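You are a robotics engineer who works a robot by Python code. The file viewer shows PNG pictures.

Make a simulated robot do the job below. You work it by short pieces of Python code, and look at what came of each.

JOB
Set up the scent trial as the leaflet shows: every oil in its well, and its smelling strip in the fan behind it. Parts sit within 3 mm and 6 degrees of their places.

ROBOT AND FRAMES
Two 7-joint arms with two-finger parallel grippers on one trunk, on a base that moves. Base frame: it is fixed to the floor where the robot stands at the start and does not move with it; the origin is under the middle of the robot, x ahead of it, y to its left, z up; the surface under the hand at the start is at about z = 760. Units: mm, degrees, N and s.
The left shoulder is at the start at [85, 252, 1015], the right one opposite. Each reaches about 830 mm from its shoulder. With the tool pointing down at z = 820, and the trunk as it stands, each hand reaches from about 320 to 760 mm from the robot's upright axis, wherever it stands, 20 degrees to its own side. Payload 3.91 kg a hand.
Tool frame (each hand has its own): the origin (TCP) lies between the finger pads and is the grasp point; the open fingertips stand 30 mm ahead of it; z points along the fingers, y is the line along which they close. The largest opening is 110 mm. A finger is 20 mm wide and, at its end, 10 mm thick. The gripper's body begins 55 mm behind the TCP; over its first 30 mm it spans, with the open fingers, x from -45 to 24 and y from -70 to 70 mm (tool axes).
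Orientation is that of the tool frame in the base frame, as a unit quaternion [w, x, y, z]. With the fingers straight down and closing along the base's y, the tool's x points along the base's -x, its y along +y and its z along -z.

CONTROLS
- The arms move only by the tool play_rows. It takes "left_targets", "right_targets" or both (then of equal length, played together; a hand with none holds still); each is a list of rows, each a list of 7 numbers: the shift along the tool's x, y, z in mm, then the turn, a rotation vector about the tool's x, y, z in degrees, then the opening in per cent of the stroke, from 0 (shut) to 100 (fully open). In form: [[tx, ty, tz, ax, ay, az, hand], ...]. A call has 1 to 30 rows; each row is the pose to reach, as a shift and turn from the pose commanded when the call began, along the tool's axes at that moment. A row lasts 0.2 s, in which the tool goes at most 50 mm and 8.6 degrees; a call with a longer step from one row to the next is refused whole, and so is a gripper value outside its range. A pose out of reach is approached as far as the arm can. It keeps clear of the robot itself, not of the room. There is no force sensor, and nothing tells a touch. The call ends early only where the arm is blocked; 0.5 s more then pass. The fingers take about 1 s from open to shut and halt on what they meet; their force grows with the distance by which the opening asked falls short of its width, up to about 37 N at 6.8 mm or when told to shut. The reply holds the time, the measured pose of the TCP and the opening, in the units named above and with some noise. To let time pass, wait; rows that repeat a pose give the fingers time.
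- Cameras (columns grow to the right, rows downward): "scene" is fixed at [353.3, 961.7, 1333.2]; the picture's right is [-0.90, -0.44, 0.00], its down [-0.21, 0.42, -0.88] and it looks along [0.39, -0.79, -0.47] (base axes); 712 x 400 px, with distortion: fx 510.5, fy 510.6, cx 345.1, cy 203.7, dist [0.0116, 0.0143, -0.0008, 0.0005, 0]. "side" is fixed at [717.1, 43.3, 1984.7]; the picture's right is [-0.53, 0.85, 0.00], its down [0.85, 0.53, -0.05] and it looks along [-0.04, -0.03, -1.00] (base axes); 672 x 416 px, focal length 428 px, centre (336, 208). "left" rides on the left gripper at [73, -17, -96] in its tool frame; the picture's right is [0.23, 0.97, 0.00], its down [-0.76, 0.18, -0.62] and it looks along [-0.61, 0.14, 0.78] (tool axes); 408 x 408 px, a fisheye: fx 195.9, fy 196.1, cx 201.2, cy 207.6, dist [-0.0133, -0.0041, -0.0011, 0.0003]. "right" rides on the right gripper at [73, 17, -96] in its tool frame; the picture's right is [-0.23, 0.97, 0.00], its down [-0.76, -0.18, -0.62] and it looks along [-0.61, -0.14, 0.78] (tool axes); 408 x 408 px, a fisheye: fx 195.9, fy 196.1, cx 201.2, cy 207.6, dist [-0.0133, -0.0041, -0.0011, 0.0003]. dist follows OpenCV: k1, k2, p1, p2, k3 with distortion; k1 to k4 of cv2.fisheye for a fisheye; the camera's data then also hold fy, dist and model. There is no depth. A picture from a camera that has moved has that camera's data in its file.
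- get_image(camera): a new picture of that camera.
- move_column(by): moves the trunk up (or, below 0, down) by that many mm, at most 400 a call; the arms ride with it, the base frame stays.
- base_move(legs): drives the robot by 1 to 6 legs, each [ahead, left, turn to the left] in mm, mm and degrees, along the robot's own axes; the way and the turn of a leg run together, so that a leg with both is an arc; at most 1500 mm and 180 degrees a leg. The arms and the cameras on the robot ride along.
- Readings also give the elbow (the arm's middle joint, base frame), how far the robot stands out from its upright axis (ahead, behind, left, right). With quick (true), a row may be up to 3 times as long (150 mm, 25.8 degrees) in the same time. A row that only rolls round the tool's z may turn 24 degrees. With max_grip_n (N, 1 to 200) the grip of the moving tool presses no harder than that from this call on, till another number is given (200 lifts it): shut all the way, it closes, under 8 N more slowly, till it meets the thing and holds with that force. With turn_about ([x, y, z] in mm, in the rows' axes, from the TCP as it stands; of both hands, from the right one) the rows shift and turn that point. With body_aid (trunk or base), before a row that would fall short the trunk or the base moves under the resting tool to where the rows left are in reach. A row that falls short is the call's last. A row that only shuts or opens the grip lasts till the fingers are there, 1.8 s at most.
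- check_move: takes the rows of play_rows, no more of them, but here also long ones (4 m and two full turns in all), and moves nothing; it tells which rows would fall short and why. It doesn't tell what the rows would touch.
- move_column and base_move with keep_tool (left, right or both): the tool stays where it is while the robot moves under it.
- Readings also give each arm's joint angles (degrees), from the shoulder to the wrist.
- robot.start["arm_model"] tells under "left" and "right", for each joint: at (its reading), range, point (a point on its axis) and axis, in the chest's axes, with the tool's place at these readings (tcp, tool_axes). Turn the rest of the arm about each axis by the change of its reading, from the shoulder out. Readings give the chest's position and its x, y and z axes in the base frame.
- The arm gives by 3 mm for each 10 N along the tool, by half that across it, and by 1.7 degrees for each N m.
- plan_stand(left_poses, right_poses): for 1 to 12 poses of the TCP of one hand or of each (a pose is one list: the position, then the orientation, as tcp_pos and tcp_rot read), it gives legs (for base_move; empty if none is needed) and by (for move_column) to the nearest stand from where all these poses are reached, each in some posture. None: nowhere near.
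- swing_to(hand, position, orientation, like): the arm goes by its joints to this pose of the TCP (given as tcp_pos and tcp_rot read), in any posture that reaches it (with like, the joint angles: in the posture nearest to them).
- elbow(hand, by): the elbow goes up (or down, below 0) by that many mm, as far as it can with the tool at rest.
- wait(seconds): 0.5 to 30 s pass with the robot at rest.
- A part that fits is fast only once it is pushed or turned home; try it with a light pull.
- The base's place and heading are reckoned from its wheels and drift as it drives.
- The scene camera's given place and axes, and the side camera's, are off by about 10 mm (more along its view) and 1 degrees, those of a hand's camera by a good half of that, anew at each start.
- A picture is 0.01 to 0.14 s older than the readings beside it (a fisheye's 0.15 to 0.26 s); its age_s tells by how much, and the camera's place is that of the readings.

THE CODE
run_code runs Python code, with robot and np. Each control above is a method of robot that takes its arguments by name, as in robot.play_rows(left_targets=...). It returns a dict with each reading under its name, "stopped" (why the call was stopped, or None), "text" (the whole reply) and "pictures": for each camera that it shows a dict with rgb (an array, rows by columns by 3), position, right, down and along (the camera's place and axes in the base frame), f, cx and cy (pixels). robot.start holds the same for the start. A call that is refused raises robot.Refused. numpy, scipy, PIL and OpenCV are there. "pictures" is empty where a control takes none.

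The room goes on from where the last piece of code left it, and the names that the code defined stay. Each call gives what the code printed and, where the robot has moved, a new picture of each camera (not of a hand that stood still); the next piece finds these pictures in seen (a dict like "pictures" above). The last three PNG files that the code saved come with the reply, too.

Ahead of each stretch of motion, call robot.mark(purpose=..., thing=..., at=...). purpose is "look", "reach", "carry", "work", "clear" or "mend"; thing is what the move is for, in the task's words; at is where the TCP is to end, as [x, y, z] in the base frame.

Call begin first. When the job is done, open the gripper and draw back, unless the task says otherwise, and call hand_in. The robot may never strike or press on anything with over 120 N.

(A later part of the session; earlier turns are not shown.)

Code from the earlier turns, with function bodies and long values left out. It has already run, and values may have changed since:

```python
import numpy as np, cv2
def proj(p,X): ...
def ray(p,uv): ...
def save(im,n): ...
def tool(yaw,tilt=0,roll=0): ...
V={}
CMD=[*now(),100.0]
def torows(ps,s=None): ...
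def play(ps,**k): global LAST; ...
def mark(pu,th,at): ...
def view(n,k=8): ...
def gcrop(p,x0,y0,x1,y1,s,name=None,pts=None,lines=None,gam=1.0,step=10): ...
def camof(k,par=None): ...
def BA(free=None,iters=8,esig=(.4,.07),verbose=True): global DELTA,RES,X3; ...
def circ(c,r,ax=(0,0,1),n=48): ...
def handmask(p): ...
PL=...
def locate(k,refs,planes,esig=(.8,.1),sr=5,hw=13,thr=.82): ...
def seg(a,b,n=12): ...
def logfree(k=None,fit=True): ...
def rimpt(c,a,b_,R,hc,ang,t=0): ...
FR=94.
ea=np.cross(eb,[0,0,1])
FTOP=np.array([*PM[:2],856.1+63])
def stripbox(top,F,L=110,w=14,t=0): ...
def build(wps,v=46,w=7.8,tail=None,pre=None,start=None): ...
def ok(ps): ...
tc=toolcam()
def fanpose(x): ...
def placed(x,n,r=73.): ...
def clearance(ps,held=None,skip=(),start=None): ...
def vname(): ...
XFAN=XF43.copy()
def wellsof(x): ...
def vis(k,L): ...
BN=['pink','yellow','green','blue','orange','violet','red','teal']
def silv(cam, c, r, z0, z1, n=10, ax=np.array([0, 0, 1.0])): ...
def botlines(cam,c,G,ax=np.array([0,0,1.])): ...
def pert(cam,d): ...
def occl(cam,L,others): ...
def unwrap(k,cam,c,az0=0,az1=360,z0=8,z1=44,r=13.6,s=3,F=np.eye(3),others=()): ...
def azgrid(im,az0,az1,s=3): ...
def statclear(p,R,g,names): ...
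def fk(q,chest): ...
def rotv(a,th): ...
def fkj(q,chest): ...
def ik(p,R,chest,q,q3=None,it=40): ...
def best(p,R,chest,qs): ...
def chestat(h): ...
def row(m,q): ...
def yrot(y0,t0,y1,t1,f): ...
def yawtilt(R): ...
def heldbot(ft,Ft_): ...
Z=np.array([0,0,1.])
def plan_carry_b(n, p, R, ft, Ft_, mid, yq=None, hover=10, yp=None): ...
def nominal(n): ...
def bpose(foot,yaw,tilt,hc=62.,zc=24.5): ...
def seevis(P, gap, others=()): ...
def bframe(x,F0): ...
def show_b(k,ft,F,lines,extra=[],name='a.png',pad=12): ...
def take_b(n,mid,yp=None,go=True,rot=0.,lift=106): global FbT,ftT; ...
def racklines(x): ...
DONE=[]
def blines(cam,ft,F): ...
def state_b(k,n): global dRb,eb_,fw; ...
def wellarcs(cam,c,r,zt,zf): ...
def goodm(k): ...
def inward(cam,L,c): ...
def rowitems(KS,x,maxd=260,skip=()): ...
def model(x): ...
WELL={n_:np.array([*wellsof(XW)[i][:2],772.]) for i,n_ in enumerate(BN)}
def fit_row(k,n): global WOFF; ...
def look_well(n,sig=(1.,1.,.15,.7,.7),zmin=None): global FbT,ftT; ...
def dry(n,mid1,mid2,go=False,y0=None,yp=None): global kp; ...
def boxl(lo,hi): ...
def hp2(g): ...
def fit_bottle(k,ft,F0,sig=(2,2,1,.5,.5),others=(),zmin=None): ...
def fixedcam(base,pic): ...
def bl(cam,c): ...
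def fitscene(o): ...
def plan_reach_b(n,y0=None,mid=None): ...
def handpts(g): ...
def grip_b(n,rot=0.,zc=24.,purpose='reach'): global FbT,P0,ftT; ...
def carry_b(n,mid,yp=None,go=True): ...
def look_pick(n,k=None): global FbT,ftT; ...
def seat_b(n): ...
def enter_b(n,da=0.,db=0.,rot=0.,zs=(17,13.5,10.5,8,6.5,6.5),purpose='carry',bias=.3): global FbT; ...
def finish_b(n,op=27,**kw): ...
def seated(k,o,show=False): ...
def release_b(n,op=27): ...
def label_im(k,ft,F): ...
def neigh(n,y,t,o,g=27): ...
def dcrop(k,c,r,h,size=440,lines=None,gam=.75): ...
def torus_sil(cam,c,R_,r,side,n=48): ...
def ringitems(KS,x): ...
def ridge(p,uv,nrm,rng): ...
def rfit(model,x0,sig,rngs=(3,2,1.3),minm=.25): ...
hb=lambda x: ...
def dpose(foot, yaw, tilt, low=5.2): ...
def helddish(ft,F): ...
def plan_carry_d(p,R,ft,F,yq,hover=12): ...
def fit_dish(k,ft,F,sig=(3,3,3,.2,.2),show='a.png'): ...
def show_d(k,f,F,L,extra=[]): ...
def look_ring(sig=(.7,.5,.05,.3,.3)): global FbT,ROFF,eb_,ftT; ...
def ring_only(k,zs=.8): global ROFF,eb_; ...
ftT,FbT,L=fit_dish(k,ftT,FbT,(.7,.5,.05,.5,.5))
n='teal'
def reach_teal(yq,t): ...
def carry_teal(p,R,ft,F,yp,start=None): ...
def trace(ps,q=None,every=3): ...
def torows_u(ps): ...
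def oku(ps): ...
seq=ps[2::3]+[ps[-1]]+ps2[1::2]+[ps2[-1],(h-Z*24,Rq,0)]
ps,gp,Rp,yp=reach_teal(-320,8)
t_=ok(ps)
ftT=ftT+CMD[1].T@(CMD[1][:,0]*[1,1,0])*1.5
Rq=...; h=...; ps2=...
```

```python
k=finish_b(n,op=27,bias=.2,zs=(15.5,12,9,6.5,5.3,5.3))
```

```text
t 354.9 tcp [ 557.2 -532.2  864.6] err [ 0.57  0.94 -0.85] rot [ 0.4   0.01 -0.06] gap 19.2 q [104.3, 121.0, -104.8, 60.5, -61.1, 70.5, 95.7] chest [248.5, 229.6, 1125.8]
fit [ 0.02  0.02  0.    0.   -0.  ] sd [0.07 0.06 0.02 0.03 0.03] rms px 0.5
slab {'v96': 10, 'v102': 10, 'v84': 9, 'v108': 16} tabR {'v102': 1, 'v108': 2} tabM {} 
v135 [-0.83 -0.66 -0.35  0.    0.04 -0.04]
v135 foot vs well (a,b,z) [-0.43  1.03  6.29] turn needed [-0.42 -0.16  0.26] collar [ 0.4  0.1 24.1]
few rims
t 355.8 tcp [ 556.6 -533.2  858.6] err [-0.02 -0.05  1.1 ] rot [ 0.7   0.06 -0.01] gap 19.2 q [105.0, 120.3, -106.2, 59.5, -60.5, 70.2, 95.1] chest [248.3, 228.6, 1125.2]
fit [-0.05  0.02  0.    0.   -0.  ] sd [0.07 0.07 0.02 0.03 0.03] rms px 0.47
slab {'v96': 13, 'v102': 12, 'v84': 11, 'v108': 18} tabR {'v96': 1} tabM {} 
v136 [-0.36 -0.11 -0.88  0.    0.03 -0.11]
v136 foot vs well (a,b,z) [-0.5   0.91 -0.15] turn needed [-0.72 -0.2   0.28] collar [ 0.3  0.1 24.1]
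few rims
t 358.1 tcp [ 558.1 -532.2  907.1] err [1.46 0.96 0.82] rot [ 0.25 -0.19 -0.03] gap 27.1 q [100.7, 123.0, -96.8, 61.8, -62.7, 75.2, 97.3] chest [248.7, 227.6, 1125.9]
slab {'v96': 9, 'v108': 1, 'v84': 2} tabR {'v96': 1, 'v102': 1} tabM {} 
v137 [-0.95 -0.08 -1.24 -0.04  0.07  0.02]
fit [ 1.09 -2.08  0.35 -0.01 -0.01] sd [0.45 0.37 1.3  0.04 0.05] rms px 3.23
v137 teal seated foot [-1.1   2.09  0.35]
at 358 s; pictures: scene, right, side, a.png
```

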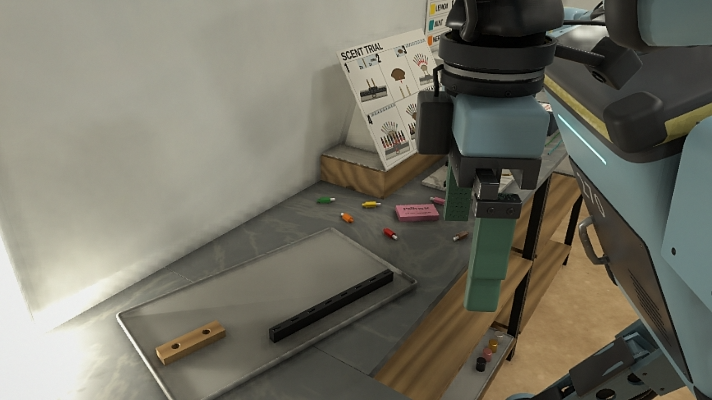

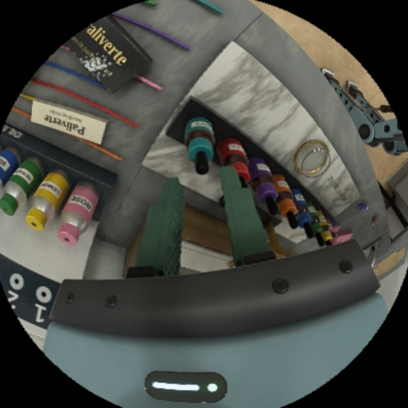

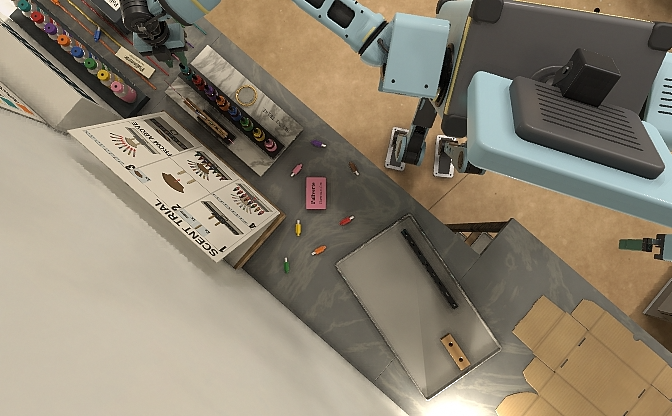

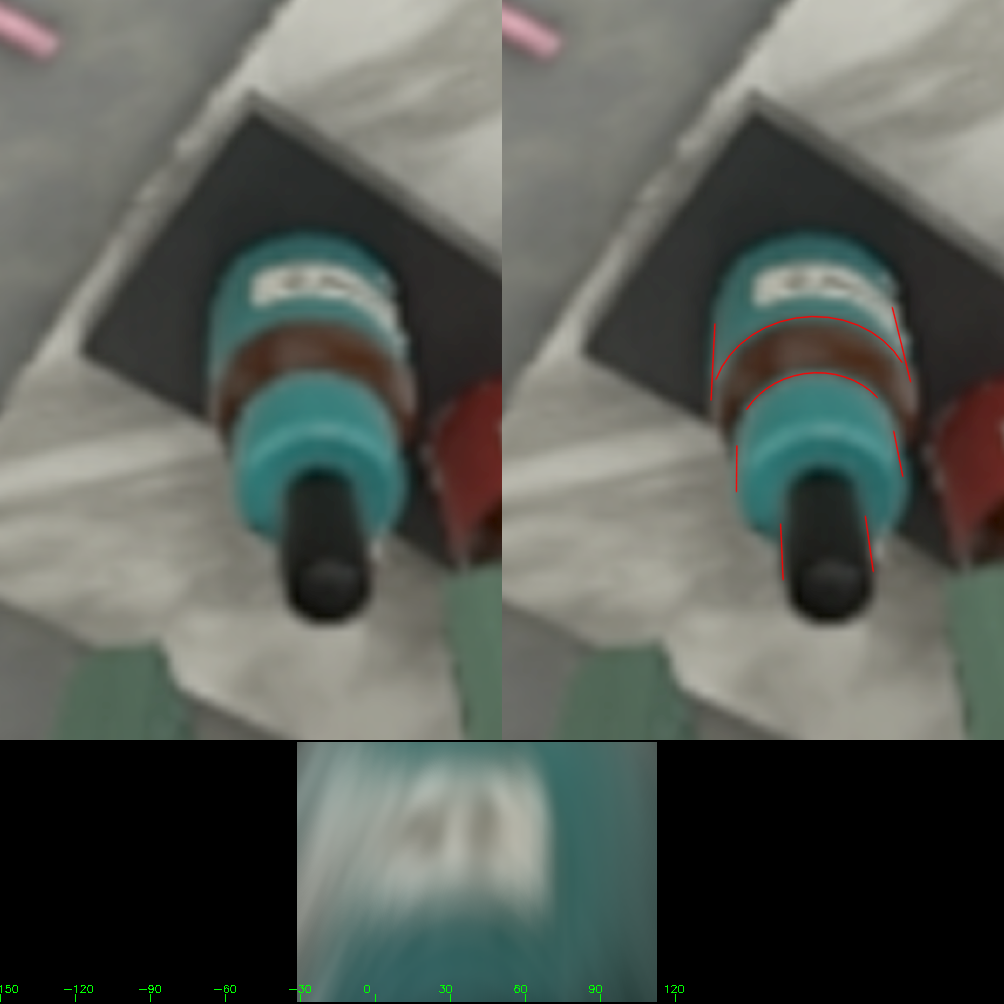

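```python
XF=XFAN.copy(); XF[0],XF[1]=646.9,-389.3
TIPS=np.array([placed(XF,o)[0] for o in BN]); BULB=np.array([WELL[o]+[0,0,91] for o in BN])
def seen_from(p,R,P):
    Q=(P-p)@R; c=tc['position']; t=np.linspace(.01,.99,200)[:,None,None]; S=Q[None]+(c-Q)[None]*t; y=np.abs(S[...,1])-55
    hid=((np.abs(S[...,0])<12)&(y>-1)&(y<17)&(S[...,2]<31)&(S[...,2]>-56)).any(0); uv=proj(tc,Q); return hid,uv
for p,y,t in[([495,-465,1000],15,38),([490,-440,1000],5,40),([500,-430,1010],0,35),([480,-450,1020],10,36)]:
    p=np.array(p,float); R=tool(y,t); hid,uv=seen_from(p,R,TIPS)
    ps=build([(CMD[0]+[-14,-2,34],yrot(40,8,y,t,.2),50),(p,R,110)],v=40,w=7)
    print(p,y,t,(p+R@tc['position']).round(),hid.astype(int),uv.round().astype(int).tolist(),len(ps),ok(ps)[:150],clearance(ps),clearance(ps[-1:],start=list(ps[-1])))
```

```text
[ 495. -465. 1000.] 15 38 [ 385. -479. 1025.] [1 0 0 0 0 0 0 0] [[299, 198], [290, 212], [276, 224], [257, 232], [233, 236], [206, 233], [178, 224], [152, 209]] 7 every row is in reach {'b_teal': 20.3, 'b_red': 26.8, 's_teal': 48.5, 's_red': 54.3, 'shelf': 60.8} {'s_teal': 88.9, 's_red': 97.4, 'b_teal': 110.7, 'b_red': 116.7, 's_violet': 117.3}
[ 490. -440. 1000.] 5 40 [ 379. -435. 1021.] [1 1 0 0 0 0 0 0] [[308, 189], [297, 205], [281, 218], [260, 227], [234, 232], [206, 230], [178, 222], [153, 208]] 8 every row is in reach {'b_teal': 19.5, 'b_red': 26.1, 's_teal': 47.7, 's_red': 53.7, 'shelf': 60.6} {'s_teal': 102.9, 's_red': 106.9, 'b_teal': 118.8, 'b_red': 119.6, 's_violet': 120.7}
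[ 500. -430. 1010.] 0 35 [ 392. -415. 1041.] [1 1 0 0 0 0 0 0] [[317, 188], [305, 204], [288, 218], [265, 228], [237, 232], [207, 231], [179, 223], [154, 209]] 8 every row is in reach {'b_teal': 19.6, 'b_red': 26.1, 's_teal': 47.6, 's_red': 53.6, 'shelf': 60.7} {'s_teal': 102.0, 's_red': 103.4, 's_violet': 114.1, 's_orange': 120.1, 's_blue': 121.0}
[ 480. -450. 1020.] 10 36 [ 370. -454. 1049.] [1 0 0 0 0 0 0 0] [[298, 192], [288, 205], [273, 216], [253, 224], [229, 227], [203, 224], [176, 216], [153, 202]] 7 every row is in reach {'b_teal': 20.2, 'b_red': 26.7, 's_teal': 48.3, 's_red': 54.2, 'shelf': 60.8} {'s_teal': 113.2, 's_red': 116.3, 's_violet': 129.0, 'b_teal': 137.3, 'b_red': 140.7}
at 358 s; pictures: scene, side
```

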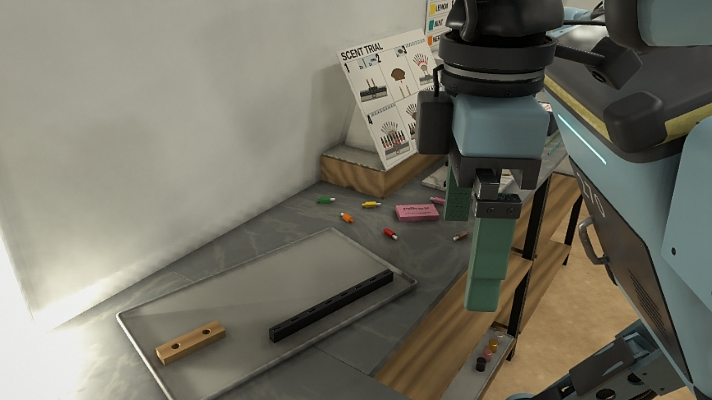

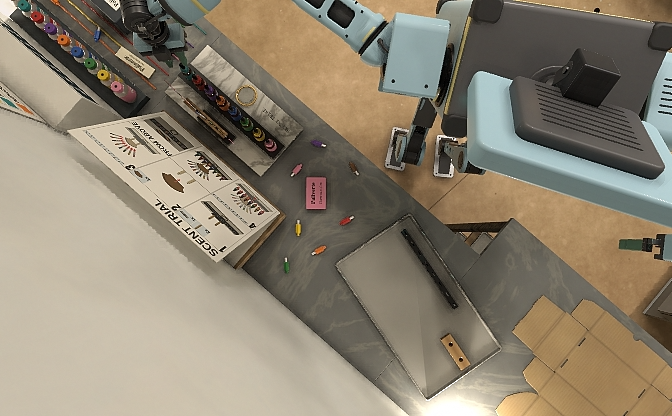

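```python
p=np.array([490,-455,1005.]); y,t=20,38; R=tool(y,t); hid,uv=seen_from(p,R,TIPS); print(hid,uv.round().tolist())
ps=build([(CMD[0]+[-14,-2,34],yrot(40,8,y,t,.2),50),(p,R,110)],v=40,w=7); t_=ok(ps); cl=clearance(ps); print(t_,cl,clearance(ps[-1:],start=list(ps[-1])))
if 'every' in t_ and min(cl.values())>12:
    mark('clear','scent trial',p); play(ps+[ps[-1]]*2)
    kf=vname(); view(kf,16); m=handmask(V[kf]); cam=camof(kf)
    for o in DONE: cv2.fillConvexPoly(m,cv2.convexHull(proj(cam,WELL[o]+np.vstack([circ([0,0,12],16),circ([0,0,55],15),circ([0,0,92],7)])).astype(np.int32)),0)
    im=gcrop(V[kf],110,40,310,260,5.2,gam=.75); save(np.rot90(im,2).copy(),'a.png')
```

```text
[False False False False False False False  True] [[281.0, 200.0], [271.0, 214.0], [257.0, 225.0], [238.0, 232.0], [215.0, 235.0], [188.0, 232.0], [161.0, 223.0], [136.0, 207.0]]
every row is in reach {'b_teal': 20.1, 'b_red': 26.7, 's_teal': 48.3, 's_red': 54.2, 'shelf': 60.7} {'s_teal': 89.5, 's_red': 94.3, 's_violet': 111.3, 'b_teal': 116.6, 'b_red': 119.6}
t 360.7 tcp [ 489.5 -453.7 1003.5] err [-0.53  1.29 -1.49] rot [ 0.08  0.07 -0.22] gap 109.7 q [147.3, 146.5, -69.7, 89.5, -82.9, 103.8, 127.3] chest [250.1, 228.1, 1122.9]
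at 361 s; pictures: scene, right, side, a.png
```

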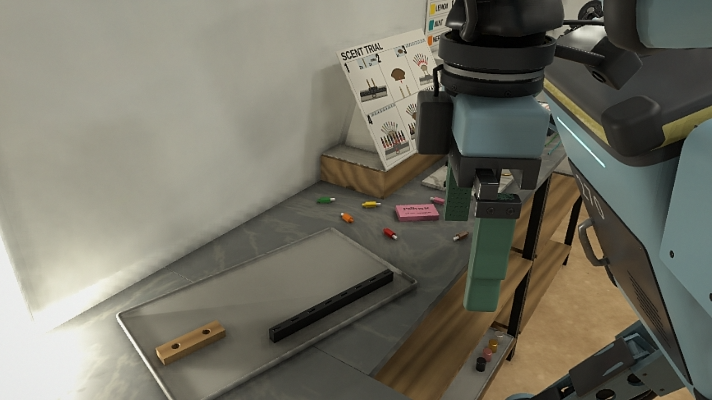

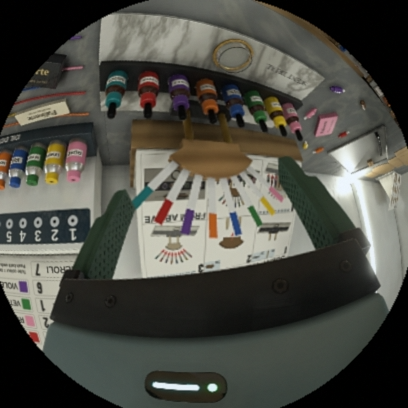

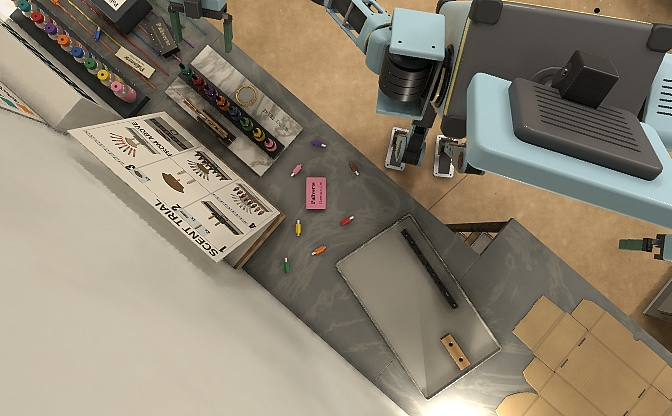

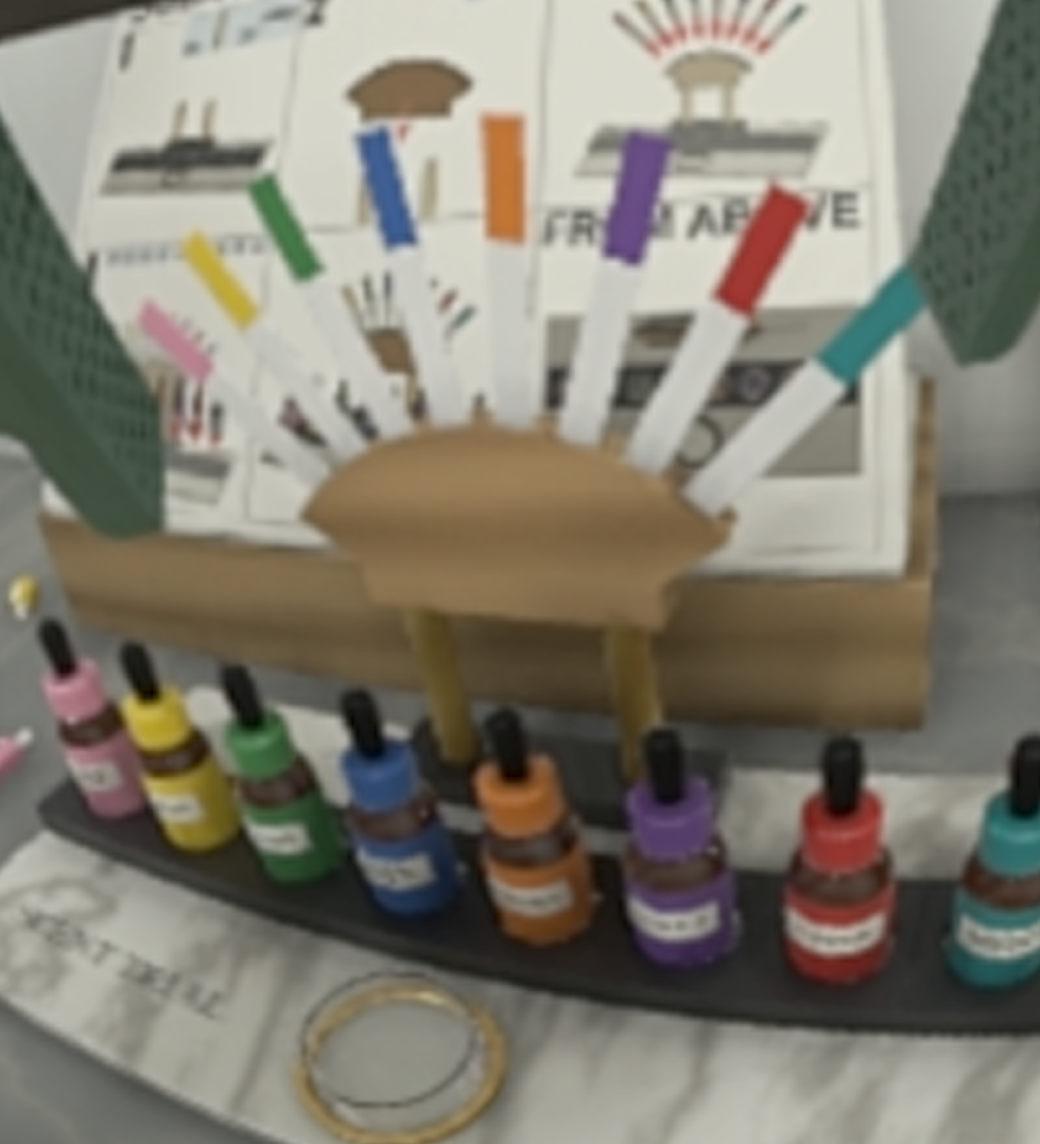

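```python
m=handmask(V[kf]); cam=camof(kf)
cv2.fillConvexPoly(m,cv2.convexHull(proj(cam,np.vstack([TIPS+ea*6+[0,0,8],TIPS-ea*6,[[640,-440,780],[652,-340,780]]])).astype(np.int32)),0)
locate(kf,['v108','v114','v96','v134','v55'],['slab','tabR','tabM']); cam=camof(kf)
c,a_,b_=fanpose(XF); s=4
bb=np.arange(150,-150,-1/s); zz=np.arange(1025,775,-1/s)
P=c*[1,1,0]+bb[None,:,None]*b_+zz[:,None,None]*Z; uv=proj(cam,P)
im=cv2.remap(V[kf]['f32'].astype(np.float32),uv[...,0].astype(np.float32),uv[...,1].astype(np.float32),cv2.INTER_CUBIC); im=(255*(np.clip(im,0,255)/255)**.75).astype(np.uint8)
T=lambda Q:np.c_[(150-(Q-c)@b_)*s,(1025-Q[:,2])*s]
for o in BN:
    tp,F=placed(XF,o); cv2.polylines(im,[(T(stripbox(tp,F))*16).astype(np.int32)],False,(0,255,0),1,cv2.LINE_AA,4)
    cv2.polylines(im,[(T(seg(tp-F[:,2]*36+F[:,1]*7,tp-F[:,2]*36-F[:,1]*7))*16).astype(np.int32)],False,(0,255,0),1,cv2.LINE_AA,4)
# fan front face and posts, seen from the camera, drawn into the same plane
def onplane(Q): d=Q-cam['position']; t=((c-cam['position'])@a_)/(d@a_); return cam['position']+d*t[:,None]
cv2.polylines(im,[(T(onplane(np.array([rimpt(c,a_,b_,FR,-FR,q,-8) for q in np.linspace(-50,50,40)])))*16).astype(np.int32)],False,(255,0,0),1,cv2.LINE_AA,4)
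for hname in('holeL','holeR'):
    for l in silv(cam,X3[hname],6,0,70): cv2.polylines(im,[(T(onplane(l))*16).astype(np.int32)],False,(255,0,0),1,cv2.LINE_AA,4)
save(im,'a.png'); print(c,FTOP)
```

```text
slab {'v108': 12, 'v114': 14, 'v96': 10, 'v134': 19, 'v55': 15} tabR {'v96': 1, 'v134': 11} tabM {'v134': 1, 'v55': 2} 
v138 [ 0.84 -0.77 -0.47 -0.15  0.03 -0.03]
[ 646.9        -389.3         919.01162407] [ 646.1307791 -389.0666914  919.1      ]
at 361 s; pictures: a.png
```

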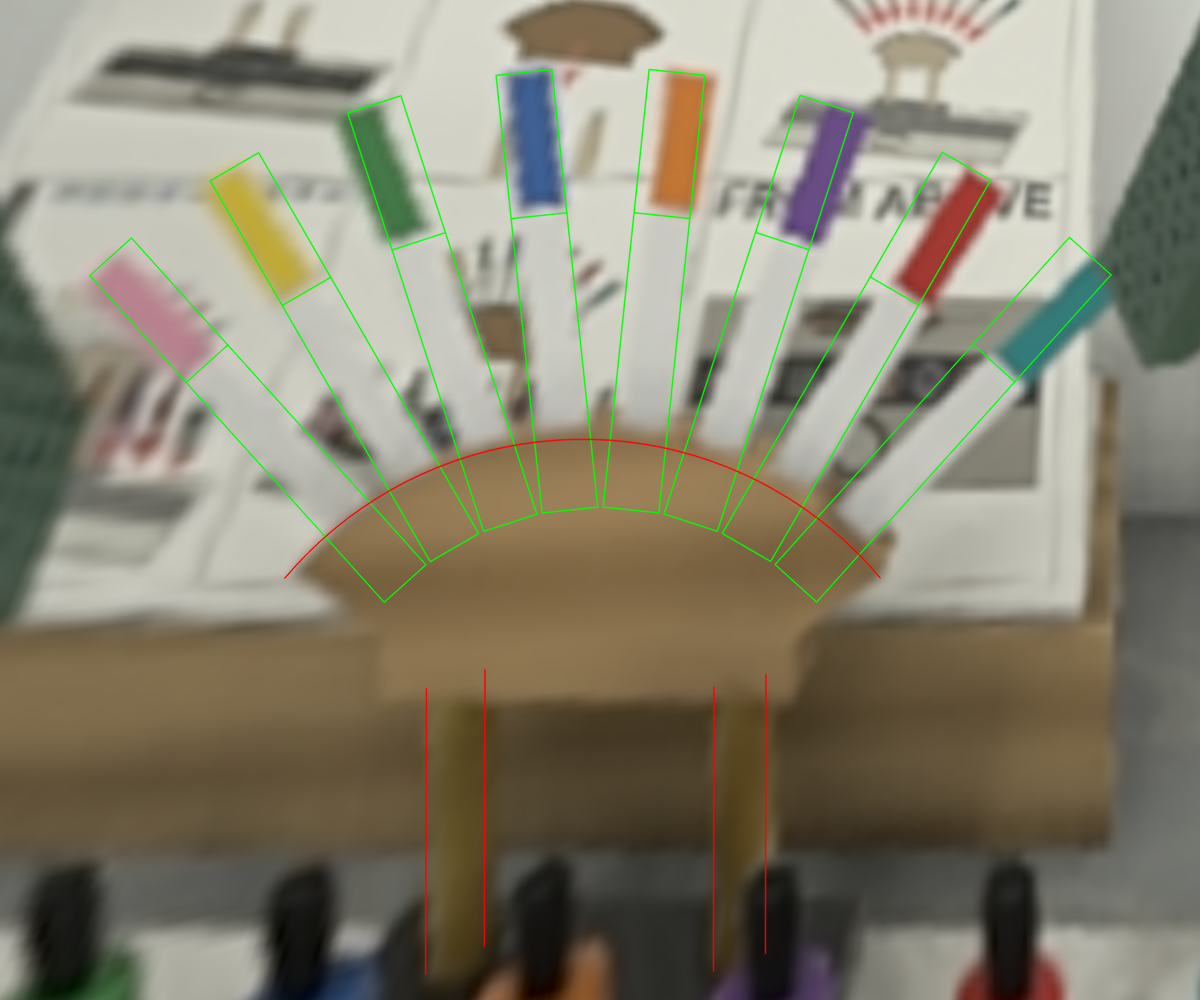

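```python
def persp(k,target,fov=45,size=800,up=Z,gam=.75):
    cam=camof(k); d=np.array(target,float)-cam['position']; d/=np.linalg.norm(d); r_=np.cross(d,up); r_/=np.linalg.norm(r_); dn=np.cross(d,r_); g=np.linspace(-1,1,size)*np.tan(np.radians(fov/2))
    P=cam['position']+100*(d+g[None,:,None]*r_+g[:,None,None]*dn); uv=proj(cam,P)
    im=cv2.remap(V[k]['f32'].astype(np.float32),uv[...,0].astype(np.float32),uv[...,1].astype(np.float32),cv2.INTER_CUBIC); return (255*(np.clip(im,0,255)/255)**gam).astype(np.uint8)
cam=camof(kf); tgt=cam['position']+300*ray(cam,np.array([42.,235.]))
save(persp(kf,tgt,60,900),'a.png')
o,u_,v_,W_,H_=PL['leaf']; s=3
def rect(k):
    P=o+np.arange(0,W_,1/s)[None,:,None]*u_+np.arange(0,H_,1/s)[:,None,None]*v_; uv=proj(camof(k),P)
    return (255*(np.clip(cv2.remap(V[k]['f32'].astype(np.float32),uv[...,0].astype(np.float32),uv[...,1].astype(np.float32),cv2.INTER_CUBIC),0,255)/255)**.9).astype(np.uint8)
save(rect('v65'),'b.png')
```

```text
at 361 s; pictures: a.png, b.png
```

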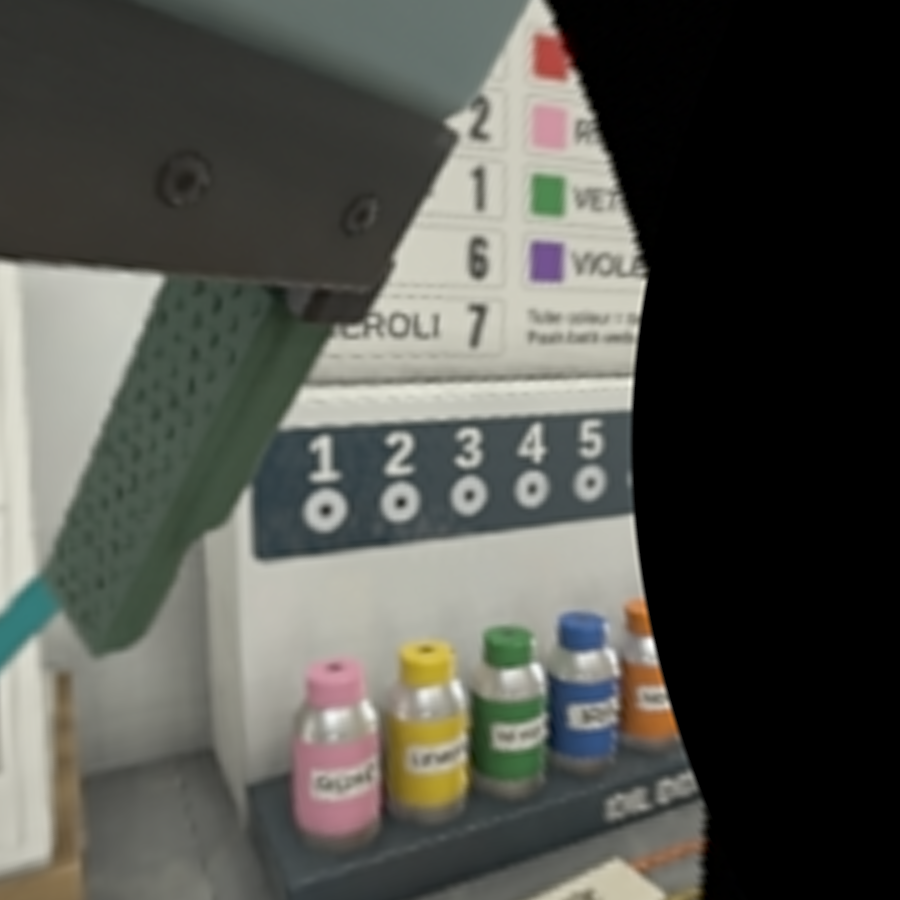

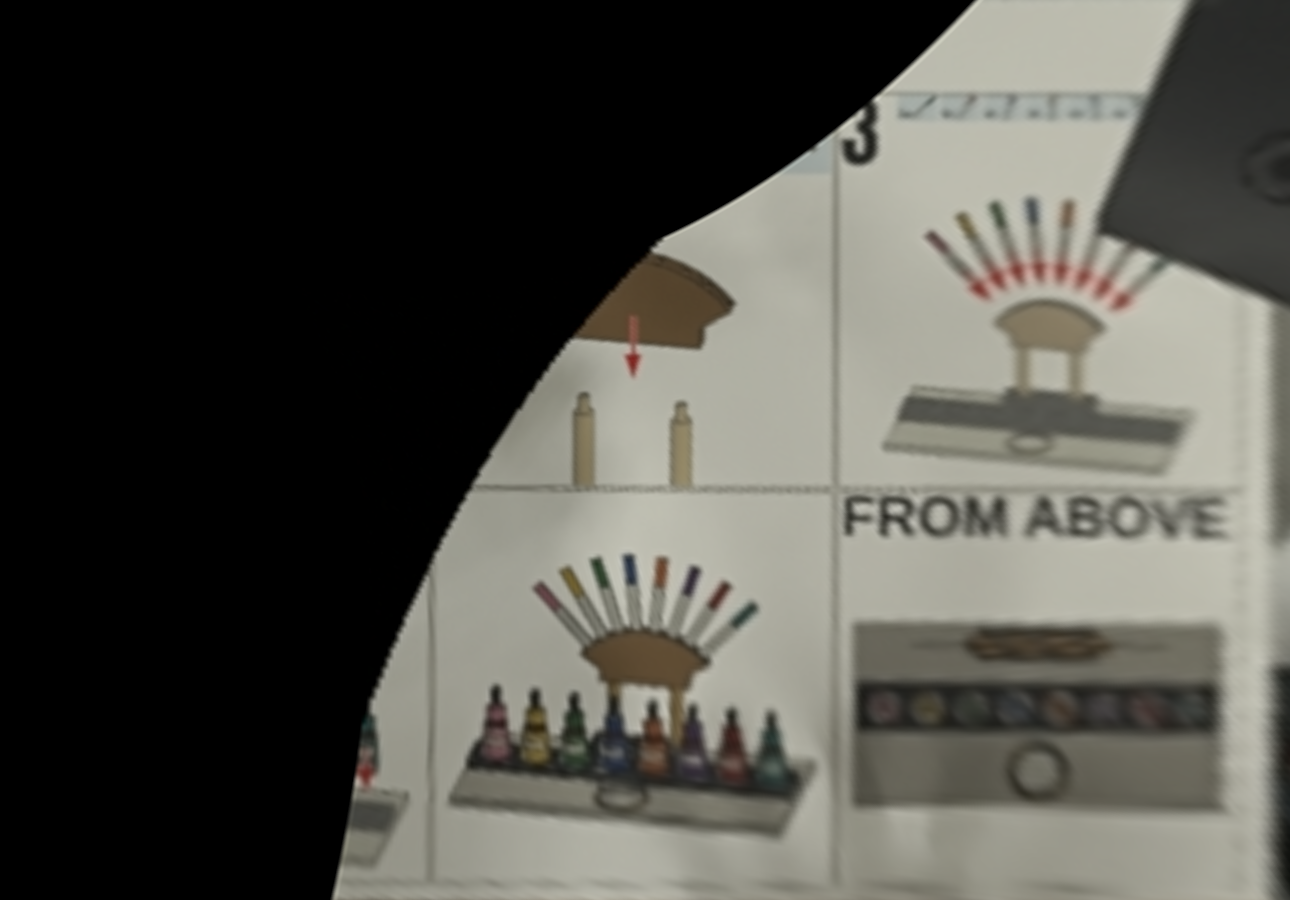

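Request:
hand_in()

```text
Handed in.
```

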